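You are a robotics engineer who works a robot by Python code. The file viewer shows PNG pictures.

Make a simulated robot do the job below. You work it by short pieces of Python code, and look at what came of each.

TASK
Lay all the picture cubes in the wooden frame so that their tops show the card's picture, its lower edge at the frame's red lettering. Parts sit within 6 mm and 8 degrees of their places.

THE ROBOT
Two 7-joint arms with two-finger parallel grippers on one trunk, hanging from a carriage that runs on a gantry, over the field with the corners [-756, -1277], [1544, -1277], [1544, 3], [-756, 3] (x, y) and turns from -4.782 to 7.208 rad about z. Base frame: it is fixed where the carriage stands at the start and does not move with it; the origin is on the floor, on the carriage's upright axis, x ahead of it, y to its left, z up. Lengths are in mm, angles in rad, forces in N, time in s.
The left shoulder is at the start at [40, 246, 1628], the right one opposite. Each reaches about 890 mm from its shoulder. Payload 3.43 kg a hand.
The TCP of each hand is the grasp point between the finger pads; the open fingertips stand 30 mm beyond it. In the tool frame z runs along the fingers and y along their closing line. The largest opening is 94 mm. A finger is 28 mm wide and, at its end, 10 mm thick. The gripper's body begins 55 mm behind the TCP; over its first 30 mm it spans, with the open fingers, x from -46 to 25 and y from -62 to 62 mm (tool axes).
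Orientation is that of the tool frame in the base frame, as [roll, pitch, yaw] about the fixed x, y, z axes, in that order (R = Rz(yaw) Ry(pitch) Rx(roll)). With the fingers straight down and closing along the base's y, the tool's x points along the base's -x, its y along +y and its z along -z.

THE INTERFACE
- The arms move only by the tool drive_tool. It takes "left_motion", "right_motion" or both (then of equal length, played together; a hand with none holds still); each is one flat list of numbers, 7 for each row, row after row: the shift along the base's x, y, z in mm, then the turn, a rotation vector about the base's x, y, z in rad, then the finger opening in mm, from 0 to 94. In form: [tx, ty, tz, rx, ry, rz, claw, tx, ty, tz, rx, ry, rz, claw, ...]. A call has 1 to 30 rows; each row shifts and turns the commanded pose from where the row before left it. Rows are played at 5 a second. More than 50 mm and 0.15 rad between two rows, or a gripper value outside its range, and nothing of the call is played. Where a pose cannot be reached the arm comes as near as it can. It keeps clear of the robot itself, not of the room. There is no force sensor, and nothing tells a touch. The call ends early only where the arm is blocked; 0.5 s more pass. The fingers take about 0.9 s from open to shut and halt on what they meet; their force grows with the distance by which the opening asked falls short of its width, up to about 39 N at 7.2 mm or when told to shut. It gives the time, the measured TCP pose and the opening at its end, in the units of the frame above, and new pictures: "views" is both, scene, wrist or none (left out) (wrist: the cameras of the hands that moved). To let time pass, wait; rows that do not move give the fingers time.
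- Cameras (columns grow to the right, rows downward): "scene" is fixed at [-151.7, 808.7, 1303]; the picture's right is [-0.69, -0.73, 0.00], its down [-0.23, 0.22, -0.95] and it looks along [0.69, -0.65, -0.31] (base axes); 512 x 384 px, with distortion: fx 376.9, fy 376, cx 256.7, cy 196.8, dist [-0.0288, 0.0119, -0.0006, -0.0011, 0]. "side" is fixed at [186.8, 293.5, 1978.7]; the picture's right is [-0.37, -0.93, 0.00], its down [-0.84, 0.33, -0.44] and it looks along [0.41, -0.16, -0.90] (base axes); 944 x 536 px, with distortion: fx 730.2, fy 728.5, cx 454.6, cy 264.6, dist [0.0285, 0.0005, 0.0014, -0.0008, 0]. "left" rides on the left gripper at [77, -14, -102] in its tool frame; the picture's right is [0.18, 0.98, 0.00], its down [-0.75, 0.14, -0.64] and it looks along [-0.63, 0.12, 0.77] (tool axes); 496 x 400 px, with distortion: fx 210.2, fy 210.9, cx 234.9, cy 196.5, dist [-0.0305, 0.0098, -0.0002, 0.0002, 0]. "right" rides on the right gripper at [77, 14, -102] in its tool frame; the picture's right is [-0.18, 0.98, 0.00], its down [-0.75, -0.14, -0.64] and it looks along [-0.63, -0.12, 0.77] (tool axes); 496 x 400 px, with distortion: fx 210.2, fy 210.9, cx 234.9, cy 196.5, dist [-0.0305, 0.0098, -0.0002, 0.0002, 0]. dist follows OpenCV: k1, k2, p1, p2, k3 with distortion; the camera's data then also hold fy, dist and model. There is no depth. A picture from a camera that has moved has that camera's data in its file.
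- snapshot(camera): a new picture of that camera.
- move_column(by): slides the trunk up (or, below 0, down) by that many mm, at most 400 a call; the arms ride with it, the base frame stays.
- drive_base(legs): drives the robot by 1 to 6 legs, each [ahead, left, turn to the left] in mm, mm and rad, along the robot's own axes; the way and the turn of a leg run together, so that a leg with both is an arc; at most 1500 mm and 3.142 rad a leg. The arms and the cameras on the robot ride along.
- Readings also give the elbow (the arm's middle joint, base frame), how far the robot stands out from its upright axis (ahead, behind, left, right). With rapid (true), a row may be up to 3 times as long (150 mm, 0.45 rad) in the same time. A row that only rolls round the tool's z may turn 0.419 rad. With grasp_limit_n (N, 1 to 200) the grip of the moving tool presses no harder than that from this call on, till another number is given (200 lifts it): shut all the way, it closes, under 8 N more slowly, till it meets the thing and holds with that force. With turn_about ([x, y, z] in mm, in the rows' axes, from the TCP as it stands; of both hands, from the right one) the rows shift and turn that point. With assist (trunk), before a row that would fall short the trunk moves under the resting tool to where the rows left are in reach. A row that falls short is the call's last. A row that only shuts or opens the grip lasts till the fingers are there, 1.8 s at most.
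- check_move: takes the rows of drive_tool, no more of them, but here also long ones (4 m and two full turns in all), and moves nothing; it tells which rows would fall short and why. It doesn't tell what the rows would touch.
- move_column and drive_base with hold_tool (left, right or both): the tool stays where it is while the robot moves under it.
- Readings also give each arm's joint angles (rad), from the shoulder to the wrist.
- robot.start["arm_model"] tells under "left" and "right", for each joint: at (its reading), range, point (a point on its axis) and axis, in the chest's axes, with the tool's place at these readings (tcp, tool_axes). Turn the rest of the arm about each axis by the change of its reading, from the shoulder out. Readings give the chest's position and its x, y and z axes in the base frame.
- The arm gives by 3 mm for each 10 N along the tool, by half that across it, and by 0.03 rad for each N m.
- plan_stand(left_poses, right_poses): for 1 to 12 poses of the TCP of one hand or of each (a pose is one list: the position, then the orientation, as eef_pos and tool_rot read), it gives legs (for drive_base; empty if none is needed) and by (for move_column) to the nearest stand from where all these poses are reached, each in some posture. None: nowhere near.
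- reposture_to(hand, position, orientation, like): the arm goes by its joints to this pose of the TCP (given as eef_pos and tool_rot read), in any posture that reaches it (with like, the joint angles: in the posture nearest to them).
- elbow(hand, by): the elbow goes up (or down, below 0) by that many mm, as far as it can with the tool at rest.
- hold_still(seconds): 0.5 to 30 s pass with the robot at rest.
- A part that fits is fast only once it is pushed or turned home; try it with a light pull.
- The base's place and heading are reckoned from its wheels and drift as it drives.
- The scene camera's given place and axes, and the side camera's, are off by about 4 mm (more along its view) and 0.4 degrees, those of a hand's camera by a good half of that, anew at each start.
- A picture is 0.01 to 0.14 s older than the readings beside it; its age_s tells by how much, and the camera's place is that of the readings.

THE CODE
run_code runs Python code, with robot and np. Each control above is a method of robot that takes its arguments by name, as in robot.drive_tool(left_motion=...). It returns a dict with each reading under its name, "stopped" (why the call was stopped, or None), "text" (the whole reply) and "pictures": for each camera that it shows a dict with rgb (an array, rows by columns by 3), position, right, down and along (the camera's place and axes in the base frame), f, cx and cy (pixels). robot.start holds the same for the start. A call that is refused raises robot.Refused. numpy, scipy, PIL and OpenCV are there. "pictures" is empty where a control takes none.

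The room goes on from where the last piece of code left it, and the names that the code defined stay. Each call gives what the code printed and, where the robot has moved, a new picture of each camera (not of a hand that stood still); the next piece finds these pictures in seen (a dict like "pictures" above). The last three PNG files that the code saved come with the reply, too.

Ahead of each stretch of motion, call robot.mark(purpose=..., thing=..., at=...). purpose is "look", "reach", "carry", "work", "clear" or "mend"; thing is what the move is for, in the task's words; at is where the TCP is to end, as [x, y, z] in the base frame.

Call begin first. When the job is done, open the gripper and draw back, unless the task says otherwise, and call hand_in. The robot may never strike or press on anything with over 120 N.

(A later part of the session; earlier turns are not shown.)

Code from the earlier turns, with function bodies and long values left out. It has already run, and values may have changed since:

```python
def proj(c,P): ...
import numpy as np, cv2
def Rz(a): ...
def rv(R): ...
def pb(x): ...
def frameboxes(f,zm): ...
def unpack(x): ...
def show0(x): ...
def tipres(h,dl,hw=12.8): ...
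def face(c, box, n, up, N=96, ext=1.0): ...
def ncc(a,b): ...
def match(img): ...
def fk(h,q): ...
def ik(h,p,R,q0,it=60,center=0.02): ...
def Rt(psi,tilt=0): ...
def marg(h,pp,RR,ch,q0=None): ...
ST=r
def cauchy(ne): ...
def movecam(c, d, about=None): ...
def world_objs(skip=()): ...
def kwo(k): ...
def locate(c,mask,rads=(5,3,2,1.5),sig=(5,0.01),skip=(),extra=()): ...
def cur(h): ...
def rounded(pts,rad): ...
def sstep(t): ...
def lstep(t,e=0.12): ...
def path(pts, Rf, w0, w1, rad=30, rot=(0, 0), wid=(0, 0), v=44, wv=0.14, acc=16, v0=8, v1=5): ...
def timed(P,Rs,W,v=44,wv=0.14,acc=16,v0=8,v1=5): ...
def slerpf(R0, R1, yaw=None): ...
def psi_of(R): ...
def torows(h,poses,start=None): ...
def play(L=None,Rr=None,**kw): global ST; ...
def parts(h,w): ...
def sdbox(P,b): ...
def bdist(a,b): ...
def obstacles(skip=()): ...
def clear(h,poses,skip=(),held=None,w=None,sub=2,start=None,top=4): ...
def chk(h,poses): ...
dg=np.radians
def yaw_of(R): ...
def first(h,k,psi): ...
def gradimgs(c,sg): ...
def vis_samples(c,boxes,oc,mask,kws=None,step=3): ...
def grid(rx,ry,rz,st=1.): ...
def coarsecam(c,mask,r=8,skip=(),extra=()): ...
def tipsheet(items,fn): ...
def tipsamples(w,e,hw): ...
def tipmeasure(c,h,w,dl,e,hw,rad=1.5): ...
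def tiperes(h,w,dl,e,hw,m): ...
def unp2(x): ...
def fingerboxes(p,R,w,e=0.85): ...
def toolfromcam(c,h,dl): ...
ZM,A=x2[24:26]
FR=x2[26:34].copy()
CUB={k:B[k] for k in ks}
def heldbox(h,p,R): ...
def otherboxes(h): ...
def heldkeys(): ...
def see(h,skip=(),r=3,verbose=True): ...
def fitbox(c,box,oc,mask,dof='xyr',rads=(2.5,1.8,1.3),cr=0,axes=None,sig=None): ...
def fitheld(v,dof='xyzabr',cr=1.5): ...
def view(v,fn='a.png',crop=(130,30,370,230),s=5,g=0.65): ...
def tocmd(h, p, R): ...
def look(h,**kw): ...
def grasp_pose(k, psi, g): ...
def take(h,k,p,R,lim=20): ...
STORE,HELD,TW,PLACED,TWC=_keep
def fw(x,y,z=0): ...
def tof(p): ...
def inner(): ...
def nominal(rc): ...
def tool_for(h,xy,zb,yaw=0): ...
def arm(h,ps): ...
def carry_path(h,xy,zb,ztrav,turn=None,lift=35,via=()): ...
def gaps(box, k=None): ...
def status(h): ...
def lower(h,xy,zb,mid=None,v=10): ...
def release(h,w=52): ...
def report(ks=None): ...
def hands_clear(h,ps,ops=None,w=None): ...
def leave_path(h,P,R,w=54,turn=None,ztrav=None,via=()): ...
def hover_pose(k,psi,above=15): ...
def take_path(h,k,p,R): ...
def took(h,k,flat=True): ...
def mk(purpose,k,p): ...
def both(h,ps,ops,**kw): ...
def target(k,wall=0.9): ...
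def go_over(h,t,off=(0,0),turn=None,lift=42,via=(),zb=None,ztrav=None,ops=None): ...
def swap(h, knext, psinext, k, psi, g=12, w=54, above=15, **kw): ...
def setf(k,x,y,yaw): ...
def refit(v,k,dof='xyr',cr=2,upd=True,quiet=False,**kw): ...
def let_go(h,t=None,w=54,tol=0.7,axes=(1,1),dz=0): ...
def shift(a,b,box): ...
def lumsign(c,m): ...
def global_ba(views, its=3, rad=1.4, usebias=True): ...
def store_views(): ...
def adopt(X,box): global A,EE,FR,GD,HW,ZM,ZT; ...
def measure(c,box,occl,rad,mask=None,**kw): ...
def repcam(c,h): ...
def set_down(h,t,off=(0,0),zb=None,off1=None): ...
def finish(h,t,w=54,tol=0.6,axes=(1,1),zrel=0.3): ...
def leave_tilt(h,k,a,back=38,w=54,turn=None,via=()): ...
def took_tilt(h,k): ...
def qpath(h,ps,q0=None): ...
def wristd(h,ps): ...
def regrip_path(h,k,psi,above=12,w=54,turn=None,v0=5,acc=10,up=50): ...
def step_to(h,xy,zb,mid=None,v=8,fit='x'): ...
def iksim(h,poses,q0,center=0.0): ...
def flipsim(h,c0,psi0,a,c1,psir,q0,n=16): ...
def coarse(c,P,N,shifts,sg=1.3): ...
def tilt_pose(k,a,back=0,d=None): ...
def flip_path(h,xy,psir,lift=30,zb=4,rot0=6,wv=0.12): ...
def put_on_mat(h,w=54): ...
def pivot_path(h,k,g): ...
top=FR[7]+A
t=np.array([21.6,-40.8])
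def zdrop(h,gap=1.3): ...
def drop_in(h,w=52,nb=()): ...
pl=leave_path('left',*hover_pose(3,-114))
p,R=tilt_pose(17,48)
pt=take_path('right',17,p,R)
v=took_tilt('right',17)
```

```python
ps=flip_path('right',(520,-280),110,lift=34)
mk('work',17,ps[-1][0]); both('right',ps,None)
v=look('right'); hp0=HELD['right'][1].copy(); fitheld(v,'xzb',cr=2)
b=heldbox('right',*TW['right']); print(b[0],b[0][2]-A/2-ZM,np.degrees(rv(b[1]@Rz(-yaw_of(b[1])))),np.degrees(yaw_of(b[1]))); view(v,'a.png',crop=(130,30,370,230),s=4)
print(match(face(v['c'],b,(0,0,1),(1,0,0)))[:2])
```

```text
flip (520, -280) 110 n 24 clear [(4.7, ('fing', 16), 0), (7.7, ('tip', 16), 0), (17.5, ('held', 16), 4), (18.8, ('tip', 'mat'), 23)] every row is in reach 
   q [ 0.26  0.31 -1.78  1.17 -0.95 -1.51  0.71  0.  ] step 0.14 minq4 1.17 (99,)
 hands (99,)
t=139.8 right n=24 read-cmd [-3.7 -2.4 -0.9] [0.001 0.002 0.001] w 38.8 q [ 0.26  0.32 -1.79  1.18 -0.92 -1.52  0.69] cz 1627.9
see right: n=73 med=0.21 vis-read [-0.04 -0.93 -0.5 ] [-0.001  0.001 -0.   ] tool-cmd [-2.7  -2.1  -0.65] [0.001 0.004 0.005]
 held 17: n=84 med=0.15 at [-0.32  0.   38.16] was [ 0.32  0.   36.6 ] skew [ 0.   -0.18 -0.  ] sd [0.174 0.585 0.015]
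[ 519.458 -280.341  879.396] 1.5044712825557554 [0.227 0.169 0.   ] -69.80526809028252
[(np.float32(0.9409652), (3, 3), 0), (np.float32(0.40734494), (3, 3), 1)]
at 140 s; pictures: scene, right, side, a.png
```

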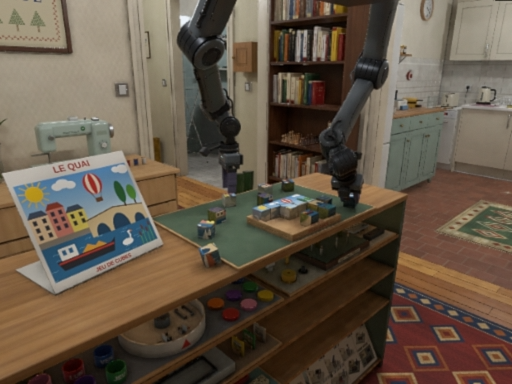

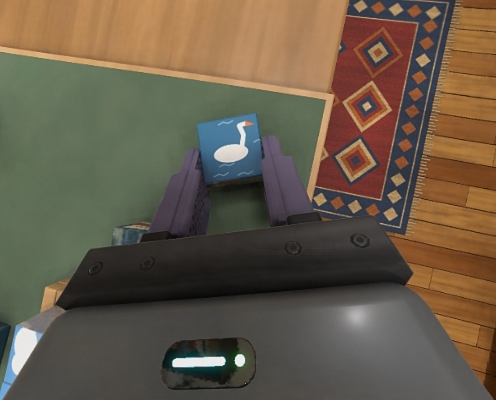

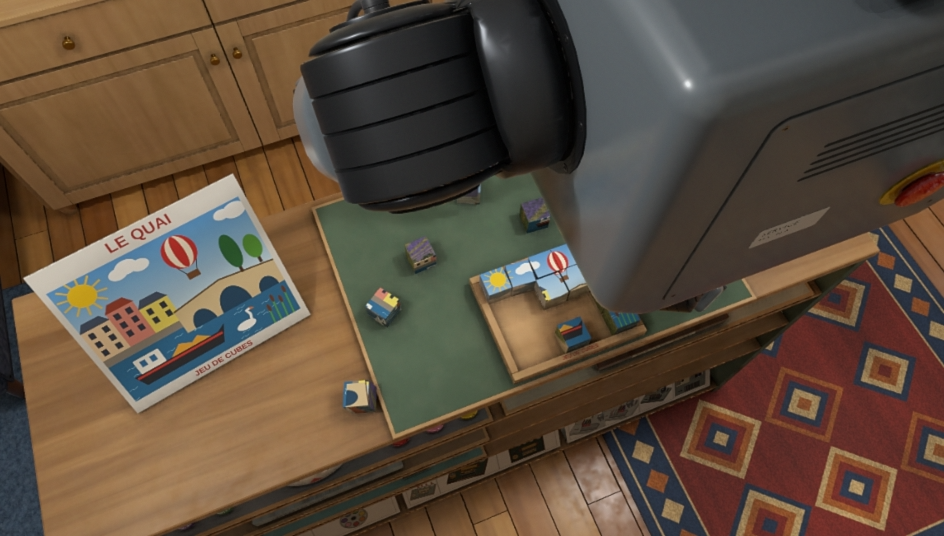

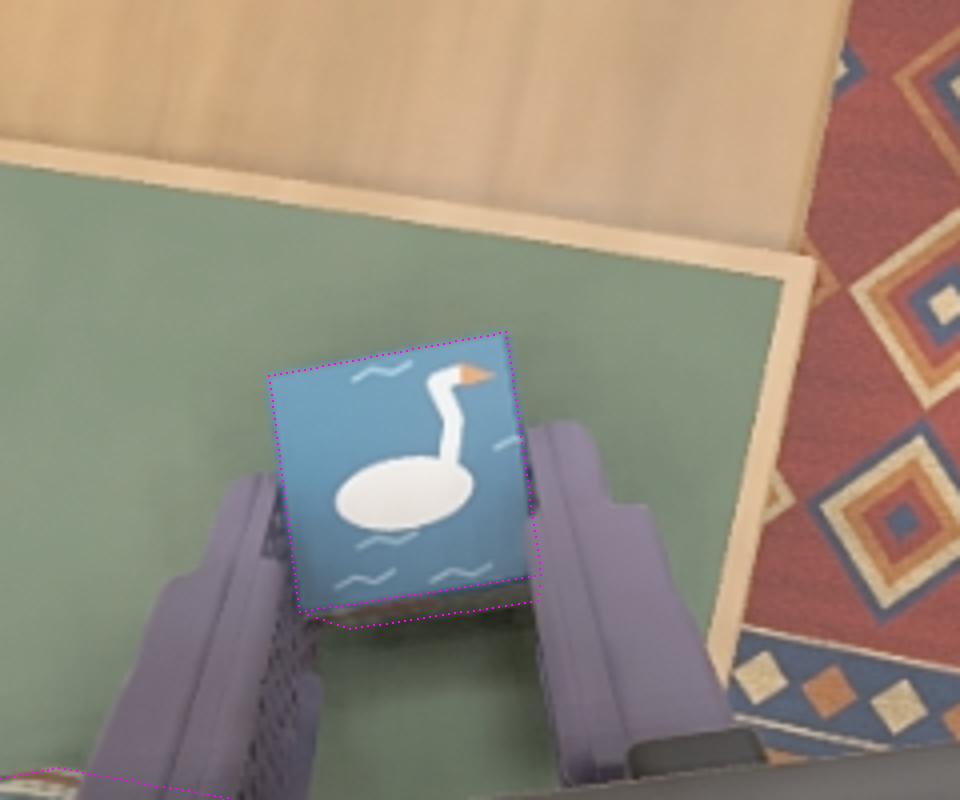

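```python
HELD['right']=(17,np.array([0,0,37.4]),HELD['right'][2])
def put_on_mat(h,w=54):
    k=HELD[h][0]; b=heldbox(h,*TW[h]); p,R,w0=cur(h); dz=ZM+A/2+0.3-b[0][2]; p=p+[0,0,dz]
    mk('work',k,p); play(**arm(h,[(p,R,w0),(p,R,w)]))
    HELD[h]=None; CUB[k]=(np.r_[b[0][:2],ZM+A/2],Rz(yaw_of(b[1])),b[2])
    v=look(h,skip=[k]); refit(v,k,cr=2); return v
v=put_on_mat('right')
ps=regrip_path('right',17,20,above=10,v0=8,acc=14,up=40); print(iksim('right',ps,ST['right_joint angles'])[-1].round(2))
mk('reach',17,grasp_pose(17,dg(20),11)[0]); both('right',ps,None)
v=look('right'); refit(v,17)
p,R=grasp_pose(17,dg(20),11); play(Rr=take_path('right',17,p,R),grasp_limit_n=20); assert 37.5<ST['right_width']<41
took('right',17)
t=np.array([-62.2,-40.8]); te=np.array([-59.0,-39.9])
v=go_over('right',t,te-t,zb=top+5,ztrav=top+18,lift=30)
for k in(7,19,15): refit(v,k,cr=0,quiet=True)
status('right'); view(v,'a.png',crop=(130,30,370,230),s=4.5)
```

```text
t=140.7 right n=2 read-cmd [-1.6 -2.  -0.2] [0.003 0.004 0.   ] w 54.0 q [ 0.26  0.31 -1.8   1.17 -0.92 -1.51  0.69] cz 1627.9
see right: n=65 med=0.19 vis-read [ 0.47 -0.02  0.79] [-0.     0.001 -0.   ] tool-cmd [-1.98 -2.02 -0.7 ] [0.001 0.005 0.003]
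 cube 17: n=123 med=0.28 moved [0.73 0.02 0.  ] [0.   0.   0.03] sd [0.1  0.12 0.01] 
 regrip n 18 clear [(4.7, ('tip', 17), 1), (4.7, ('fing', 17), 0), (15.6, ('fing', 16), 0), (23.8, ('tip', 'mat'), 0), (27.3, ('body', 16), 0)] every row is in reach [582. 562. 539. 520. 514. 511. 508. 505. 503. 502. 500. 499. 498. 498. 499. 500. 501. 505.]
[ 0.24  0.89 -1.64  1.71 -0.27 -0.79  1.46  0.  ]
 hands (99,)
t=144.7 right n=18 read-cmd [-2.9 -2.2 -1.5] [-0.002  0.001  0.   ] w 54.0 q [ 0.25  0.89 -1.66  1.71 -0.26 -0.79  1.46] cz 1628.4
see right: n=645 med=0.21 vis-read [ 0.41 -0.32  0.85] [-0.001 -0.001  0.001] tool-cmd [-2.24 -1.37 -1.18] [-0.002 -0.001  0.004]
 cube 17: n=144 med=0.18 moved [-0.56 -0.17  0.  ] [ 0.    0.   -0.04] sd [0.11 0.11 0.01] 
 take clear [(6.6, ('tip', 17), 1), (6.7, ('fing', 17), 2), (29.5, ('tip', 'mat'), 2)]
t=146.7 right n=5 read-cmd [-0.8 -0.7 -1.9] [ 0.001 -0.003  0.003] w 39.1 q [ 0.24  0.85 -1.66  1.62 -0.22 -0.74  1.43] cz 1628.4
see right: n=497 med=0.21 vis-read [-0.3  -0.69  0.64] [ 0.001 -0.001 -0.001] tool-cmd [-2.29 -0.72 -1.27] [ 0.    -0.005  0.004]
 cube was at [ 0.36 -0.66 38.63] skew [ 0.05  0.28 -0.02]
 held 17: n=100 med=0.29 at [ 0.72  0.   38.63] was [ 0.36  0.   38.63] skew [ 0.    0.28 -0.  ] sd [0.149]
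 carry n 13 turn 70 clear [(6.7, ('held', 19), 12), (7.2, ('held', 7), 12), (7.6, ('held', 15), 12), (29.0, ('held', 16), 5)] every row is in reach
 hands (99,)
t=149.8 right n=13 read-cmd [-1.6 -1.3 -0.8] [-0.002 -0.003  0.002] w 39.1 q [ 0.41  0.37 -1.82  1.65 -0.72 -1.09  0.9 ] cz 1628.0
see right: n=626 med=0.22 vis-read [0.09 0.   0.16] [ 0.    -0.    -0.001] tool-cmd [-2.27 -1.28 -1.06] [-0.    -0.003  0.005]
 held 17: n=112 med=0.15 at [ 0.64  0.   38.63] was [ 0.72  0.   38.63] skew [ 0.    0.28 -0.  ] sd [0.08]
 held in frame [-58.92 -40.56] bottom-floor 44.64 tips-tops 33.51 rot [-0.26 -0.08  0.08] gaps far/near/left/right [40.9  4.1  3.7  2.3]
 cube 7: n=123 med=0.10 moved [-0.07 -0.03  0.  ] [ 0.  0. -0.] sd [0.06 0.07 0.01] 
 cube 15: n=91 med=0.21 moved [0.21 0.07 0.  ] [ 0.    0.   -0.46] sd [0.11 0.12 0.01] 
 held in frame [-58.92 -40.56] bottom-floor 44.64 tips-tops 33.51 rot [-0.26 -0.08  0.08] gaps far/near/left/right [40.9  4.1  3.7  2.3]
at 150 s; pictures: scene, right, side, a.png
```

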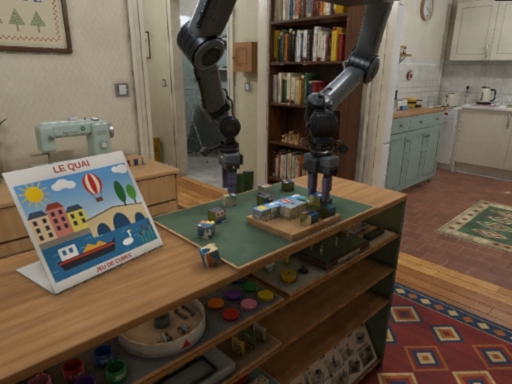

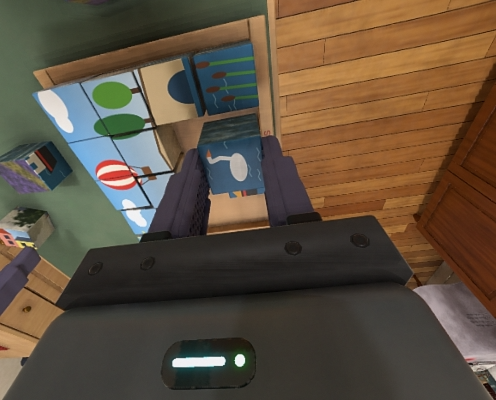

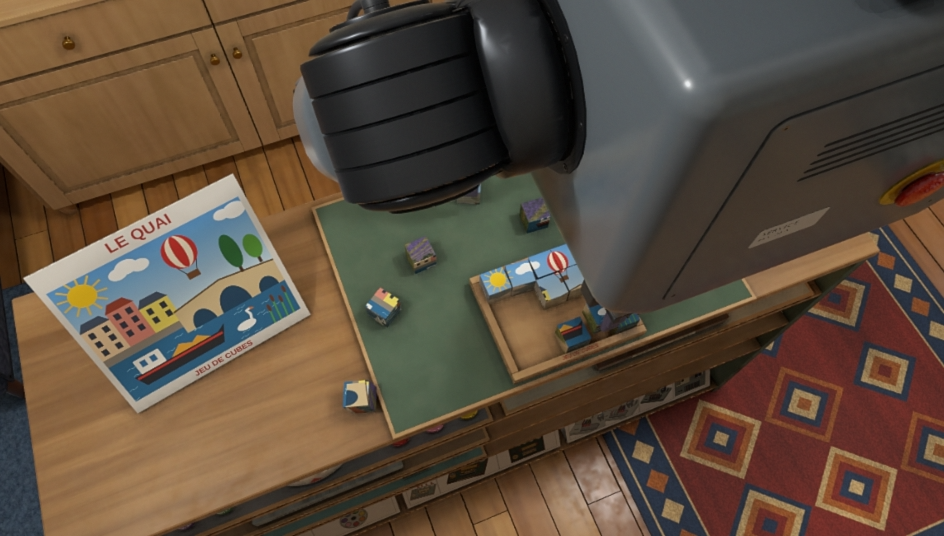

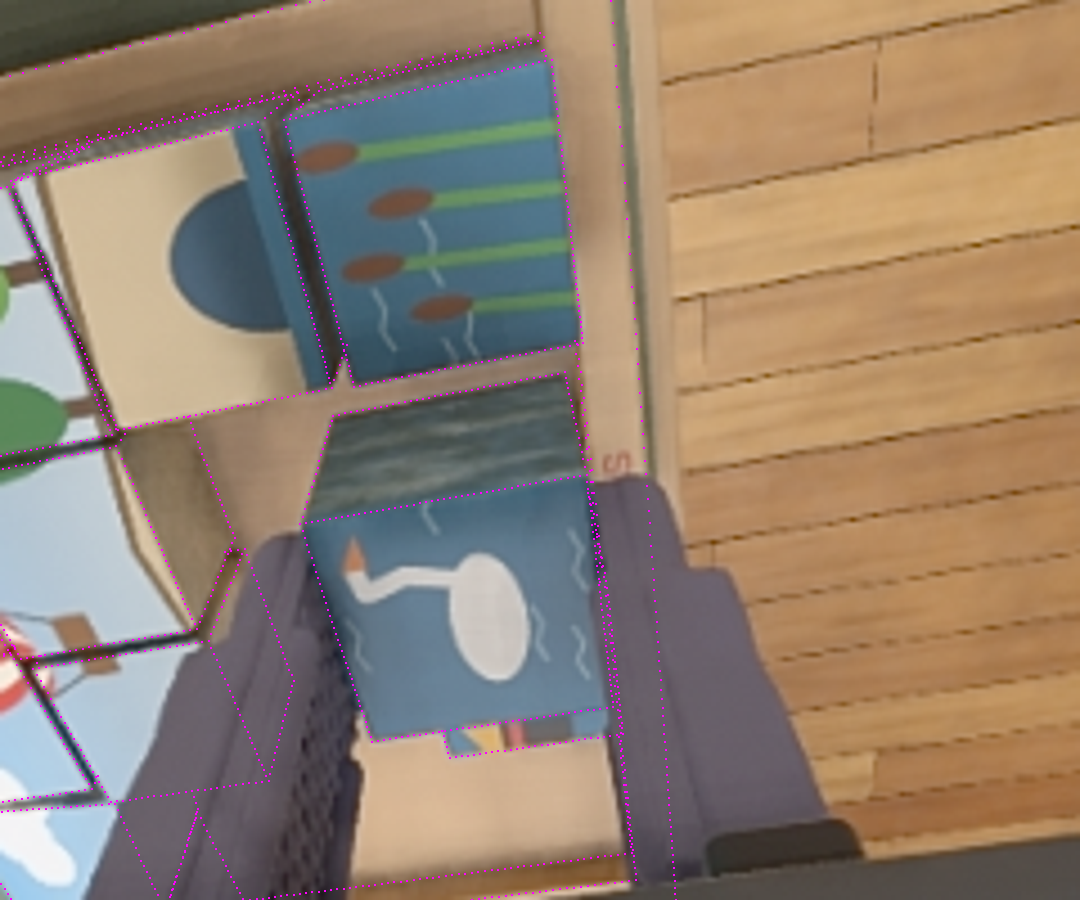

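```python
t=np.array([-62.3,-40.8])
v=step_to('right',t,FR[7]+0.8,mid=[(np.array([-59.0,-40.0]),top+1),(np.array([-59.3,-40.0]),FR[6]+1),(np.array([-59.6,-40.1]),FR[6]-2),(t,FR[7]+3)],v=12)
v=finish('right',t,tol=1.0); refit(v,7,cr=0,quiet=True); refit(v,19,cr=0,quiet=True); view(v,'a.png',crop=(130,30,370,230),s=4)
for psi in(152,-28):
    pr=leave_path('right',*hover_pose(5,psi)); print(iksim('right',pr,ST['right_joint angles'])[-1].round(2))
```

```text
t=151.4 right n=7 read-cmd [-1.7 -2.3 -1.1] [ 0.001 -0.001  0.003] w 39.1 q [ 0.42  0.31 -1.92  1.49 -0.54 -0.98  0.8 ] cz 1628.0
see right: n=692 med=0.22 vis-read [-0.04 -0.07  0.22] [ 0.    -0.001 -0.   ] tool-cmd [-1.89 -1.79 -1.48] [-0.001 -0.005  0.005]
 held 17: n=64 med=0.08 at [ 0.59  0.   38.63] was [ 0.64  0.   38.63] skew [ 0.    0.28 -0.  ] sd [0.07]
 held in frame [-61.85 -41.28] bottom-floor 0.39 tips-tops -10.82 rot [-0.05 -0.11  0.03] gaps far/near/left/right [43.8  1.2  4.5  1.7]
 finish [0. 0. 0.] 0
t=152.2 right n=1 read-cmd [-1.8 -2.1 -1. ] [ 0.001 -0.001  0.003] w 54.0 q [ 0.42  0.31 -1.92  1.49 -0.54 -0.98  0.8 ] cz 1628.0
see right: n=771 med=0.27 vis-read [0.08 0.03 0.14] [ 0.    -0.001 -0.001] tool-cmd [-1.89 -1.54 -1.42] [-0.001 -0.005  0.005]
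 cube 17: n=118 med=0.32 moved [-0.29 -0.04  0.  ] [ 0.    0.   -0.16] sd [0.12 0.1  0.01] 
  17 (3, 3) [-62.14 -41.32] off nominal [-0.4 -0.2] yaw -0.13 gaps [44.1  0.9  4.5  1.6]
 cube 7: n=157 med=0.12 moved [ 0.09 -0.07  0.  ] [ 0.    0.   -0.21] sd [0.05 0.06 0.  ] 
 cube 19: n=75 med=0.18 moved [-0.18 -0.04  0.  ] [ 0.    0.   -0.12] sd [0.13 0.15 0.01] 
 leave n 12 turn 63 clear [(5.2, ('tip', 17), 0), (9.2, ('tip', 19), 0), (9.9, ('fing', 17), 0), (10.0, ('tip', 15), 0)] every row is in reach
[ 0.97  0.47 -2.1   1.19 -0.65 -0.24 -0.34  0.  ]
 leave n 18 turn -117 clear [(5.1, ('tip', 17), 0), (9.1, ('tip', 19), 0), (10.0, ('tip', 15), 0), (10.2, ('fing', 17), 0)] every row is in reach
[ 0.32  0.48 -0.84  1.14 -0.86 -0.8   1.97  0.  ]
at 152 s; pictures: scene, right, side, a.png
```

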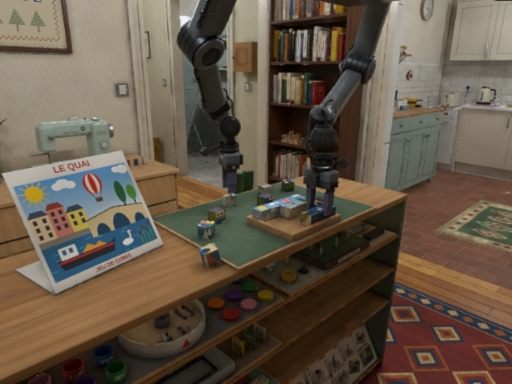

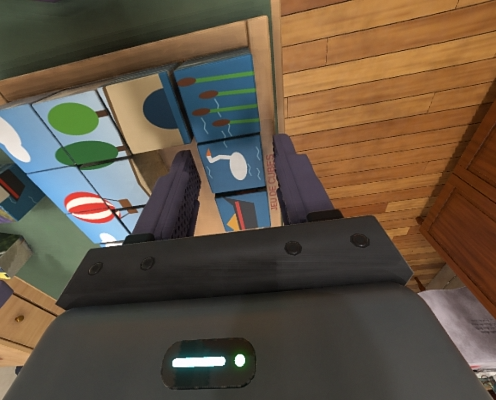

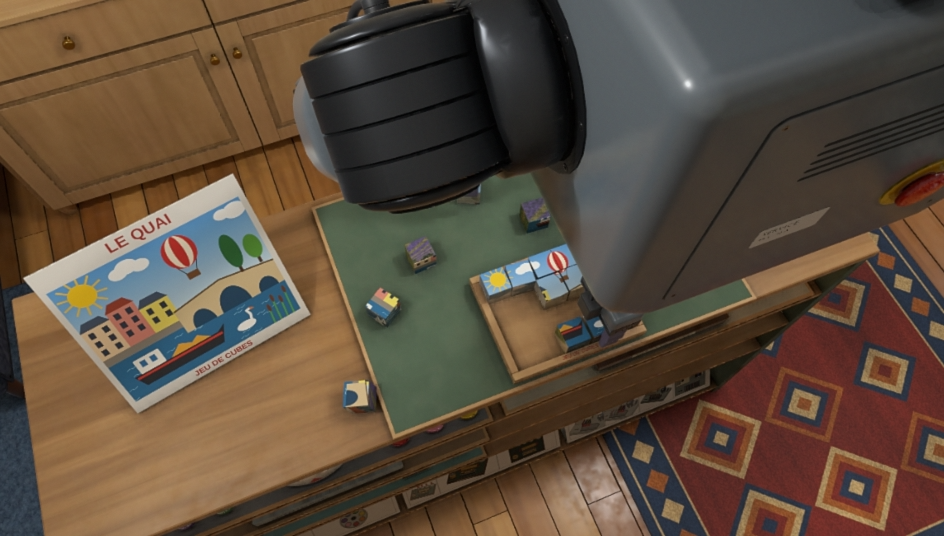

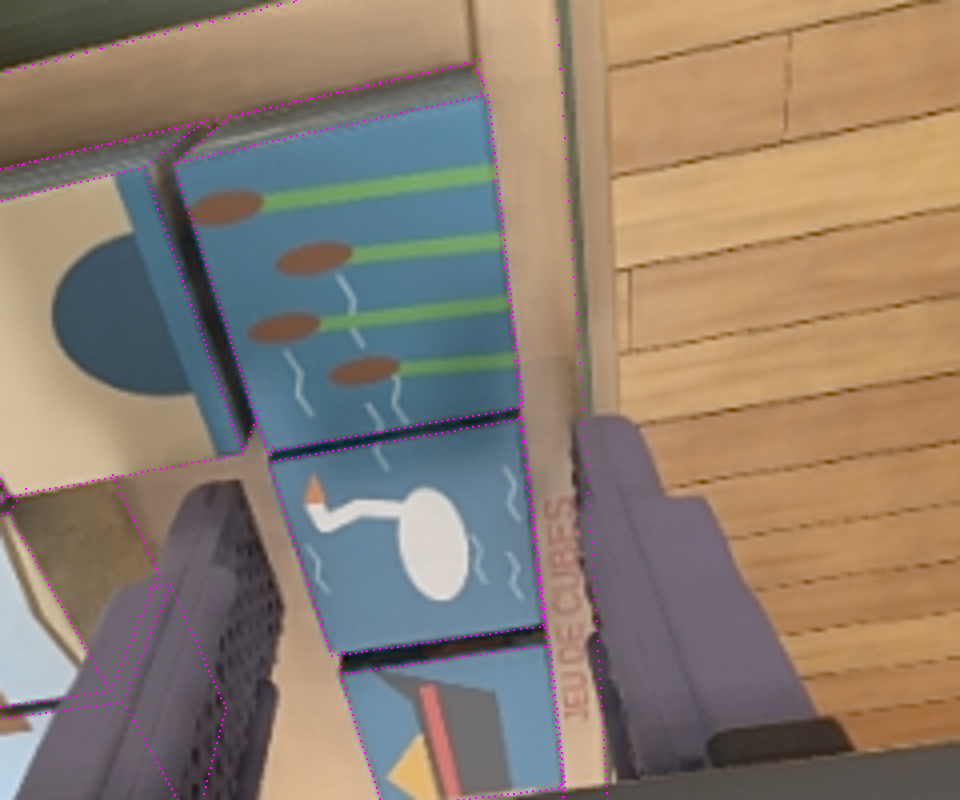

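```python
swap('right',5,152,3,-114,g=7.5)
t=np.array([21.9,40.2]); te=np.array([16.0,45.3])
v=go_over('left',t,te-t,zb=top+5,ztrav=top+18,lift=20,turn=dg(114.5))
for k in(18,13): refit(v,k,cr=0,quiet=True)
status('left'); view(v,'a.png',crop=(130,30,370,230),s=4)
```

```text
cube 3: n=138 med=0.13 moved [0.01 0.01 0.  ] [0.   0.   0.02] sd [0.11 0.09 0.01] 
 leave n 12 turn 63 clear [(5.2, ('tip', 17), 0), (9.2, ('tip', 19), 0), (9.9, ('fing', 17), 0), (10.0, ('tip', 15), 0)] every row is in reach
 take clear [(6.3, ('tip', 3), 2), (6.8, ('fing', 3), 2), (31.7, ('tip', 'mat'), 2)]
 hands (99,)
t=155.0 left n=12 read-cmd [ 2.4 -0.5 -1.3] [-0.     0.002 -0.002] w 38.9 q [ 0.68  0.02 -1.51  0.64 -0.8  -0.5  -0.04] cz 1627.8
t=155.0 right n=12 read-cmd [-1.4 -2.5 -2. ] [0.002 0.001 0.002] w 54.0 q [ 0.97  0.48 -2.1   1.2  -0.64 -0.23 -0.34] cz 1627.8
see left: n=385 med=0.16 vis-read [ 0.2  -0.1  -0.06] [-0.    -0.001 -0.001] tool-cmd [ 0.64 -1.53 -1.86] [-0.001  0.002 -0.001]
 cube was at [-0.5  -0.25 40.26] skew [ 0.07  0.13 -0.28]
 held 3: n=109 med=0.18 at [-0.49  0.   40.26] was [-0.5   0.   40.26] skew [ 0.    0.13 -0.  ] sd [0.082]
 carry n 18 turn 114 clear [(8.2, ('held', 13), 17), (8.8, ('held', 18), 17), (10.9, ('held', 11), 17), (14.7, ('held', 1), 17)] every row is in reach
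 hands (99,)
t=159.1 left n=18 read-cmd [-0.5 -1.2 -2.5] [-0.001 -0.004 -0.001] w 38.9 q [ 0.03  0.4  -1.19  1.62 -0.52 -1.21  1.71] cz 1628.1
see left: n=873 med=0.22 vis-read [-0.28 -0.2  -0.41] [-0.    -0.     0.001] tool-cmd [-0.73 -0.46 -1.97] [-0.001 -0.003 -0.   ]
 held 3: n=103 med=0.18 at [-0.51  0.   40.26] was [-0.49  0.   40.26] skew [-0.    0.13 -0.  ] sd [0.096]
 held in frame [14.7 46.4] bottom-floor 44.33 tips-tops 34.79 rot [ 0.04 -0.1   0.06] gaps far/near/left/right [ 4.7 77.7 37.2  5. ]
 cube 18: n=81 med=0.15 moved [ 0.   -0.09  0.  ] [0.   0.   0.11] sd [0.14 0.12 0.01] 
 held in frame [14.7 46.4] bottom-floor 44.33 tips-tops 34.79 rot [ 0.04 -0.1   0.06] gaps far/near/left/right [ 4.7 77.7 37.2  5.1]
at 159 s; pictures: scene, right, left, side, a.png
```

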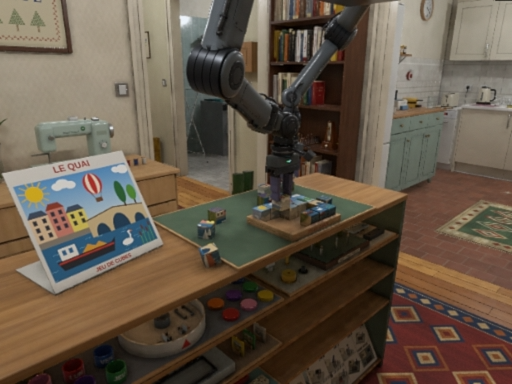

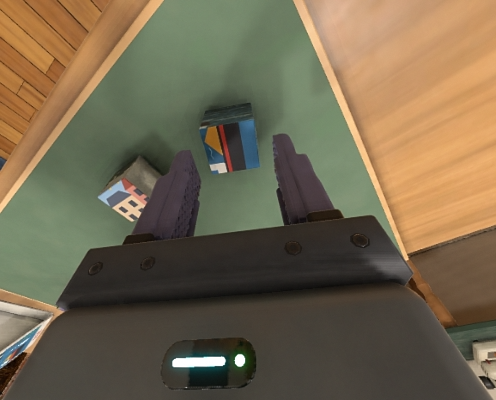

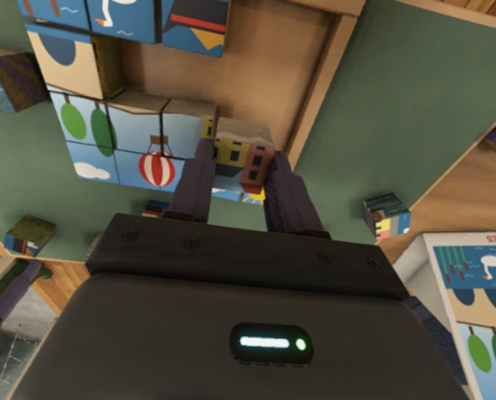

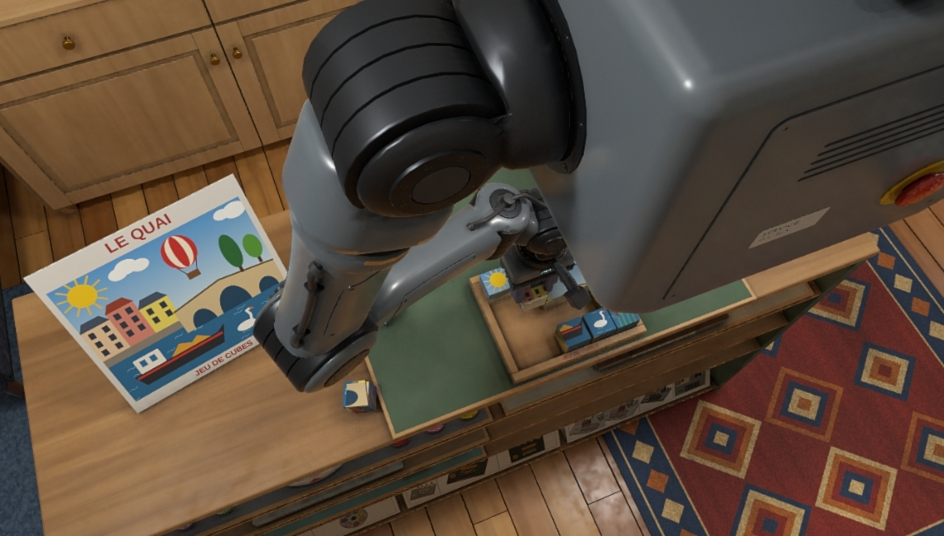

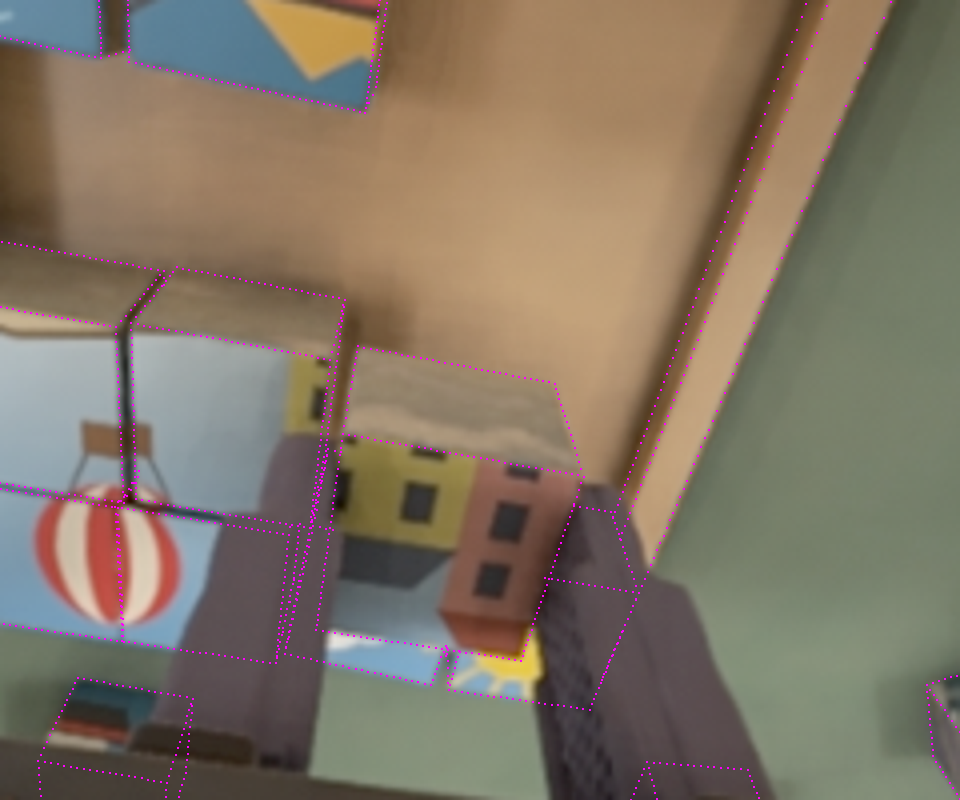

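```python
zd=zdrop('left',1.6)
ps=lower('left',t,zd,mid=[(np.array([15.5,45.8]),top-6),(np.array([17.5,44]),zd+4),(np.array([22.0,42.6]),zd+0.8)],v=9); play(ps)
v=look('left'); fitheld(v,'xb',cr=1); status('left'); view(v,'a.png',crop=(130,60,350,240),s=5)
```

```text
t=161.3 left n=6 read-cmd [ 0.5 -1.9 -0.8] [-0.  0.  0.] w 38.9 q [ 0.08  0.35 -1.24  1.48 -0.45 -1.13  1.67] cz 1628.0
see left: n=883 med=0.24 vis-read [-1.81  1.25 -1.33] [-0.    -0.     0.001] tool-cmd [-0.17 -1.22 -1.19] [ 0.     0.    -0.001]
 held 3: n=93 med=0.15 at [-0.55  0.   40.26] was [-0.51  0.   40.26] skew [ 0.   -0.17 -0.  ] sd [0.083 0.004]
 held in frame [22.39 39.48] bottom-floor 11.84 tips-tops 2.33 rot [ 0.07 -0.13 -0.02] gaps far/near/left/right [-3.  45.3 44.2 -1.8]
at 161 s; pictures: scene, left, side, a.png
```

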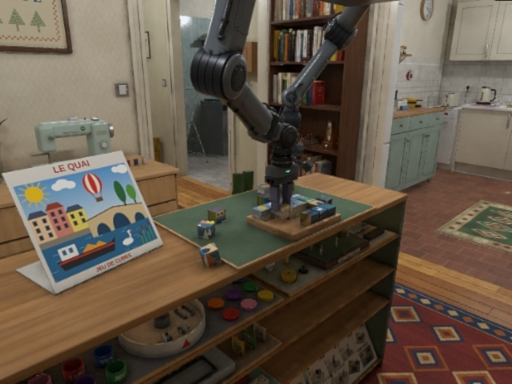

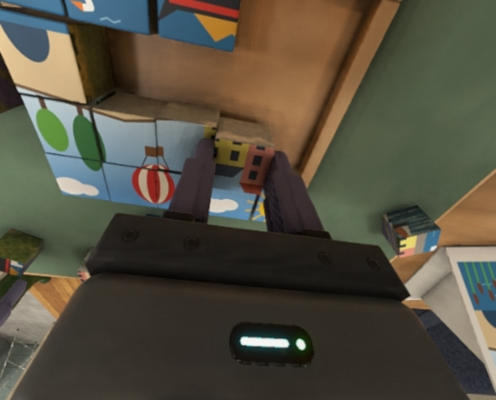

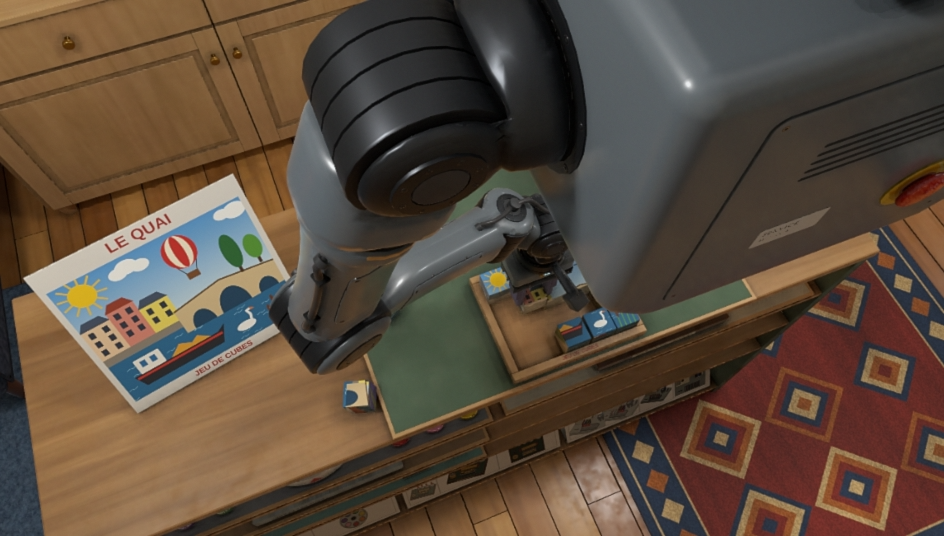

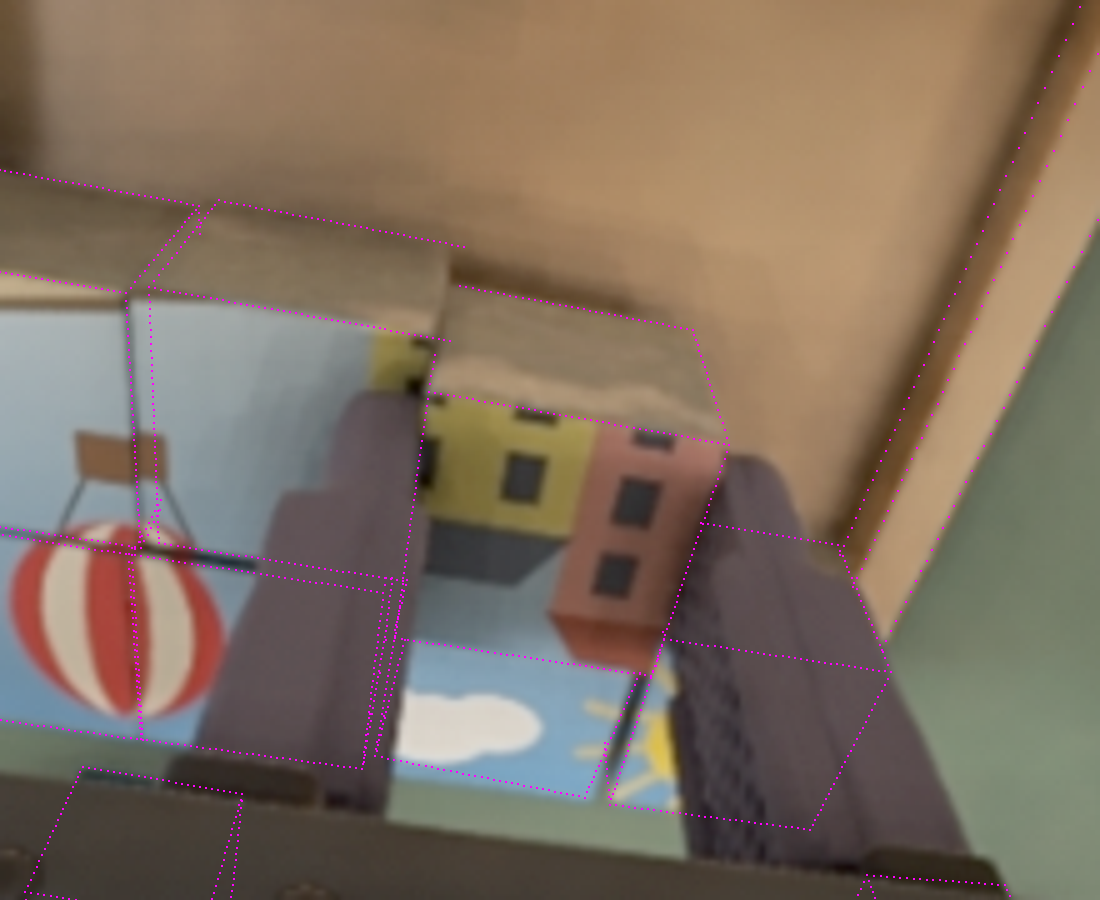

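```python
setf(18,20.2,-0.2,0); setf(13,62.2,40.0,-1)
v=drop_in('left',nb=(18,12,13,11)); view(v,'a.png',crop=(130,60,350,240),s=5)
# the leaning cube, from hand-picked corners in the earlier close pictures
cands=[(i,s_['t']) for i,s_ in enumerate(STORE) if s_['h']=='left' and 60<proj(s_['c'],CUB[14][0])[0][0]<470 and 10<proj(s_['c'],CUB[14][0])[0][1]<200 and np.linalg.norm(s_['c']['position']-CUB[14][0])<260 and (CUB[14][0]-s_['c']['position'])@s_['c']['along']>50]
print(cands)
```

```text
t=162.6 left n=1 read-cmd [ 1.4 -0.2 -0.7] [-0.  0.  0.] w 52.2 q [ 0.08  0.35 -1.24  1.48 -0.45 -1.13  1.67] cz 1628.1
see left: n=922 med=0.28 vis-read [-1.41  1.01 -1.28] [ 0. -0. -0.] tool-cmd [ 0.83 -0.35 -1.1 ] [-0.     0.001 -0.001]
 cube 3: n=119 med=0.16 moved [1.04 0.33 0.  ] [ 0.    0.   -0.33] sd [0.13 0.12 0.01] 
 cube 18: n=82 med=0.16 moved [-0.2  -0.07  0.  ] [ 0.    0.   -0.11] sd [0.1  0.12 0.01] 
 cube 12: n=164 med=0.13 moved [ 0.06 -0.02  0.  ] [0.   0.   0.16] sd [0.06 0.09 0.  ] 
 cube 13: n=96 med=0.18 moved [ 0.35 -0.22  0.  ] [0.   0.   1.36] sd [0.18 0.1  0.01] 
  3 (1, 1) [23.43 39.82] off nominal [ 2.9 -1.3] yaw -0.35 gaps [-0.6 46.3  3.2  0.5]
  18 (1, 2) [20.   -0.27] off nominal [-0.6 -0.3] yaw -0.11 gaps [ 2.9 42.9  0.5  0.7]
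  12 (1, 3) [ 21.61 -40.59] off nominal [1.  0.6] yaw 0.44 gaps [ 1.2 44.1  0.7  2. ]
  13 (0, 1) [62.55 39.78] off nominal [ 0.8 -1.4] yaw 0.36 gaps [ 0.4 -0.6  3.2  3.1]
  11 (0, 0) [62.97 82.68] off nominal [1.3 0.4] yaw 0.43 gaps [ -0.  125.9   0.8   3.2]
[(43, 82.5), (47, 85.3), (48, 88.3), (49, 92.8), (63, 116.6), (64, 121.2), (65, 122.2)]
at 163 s; pictures: scene, left, side, a.png
```

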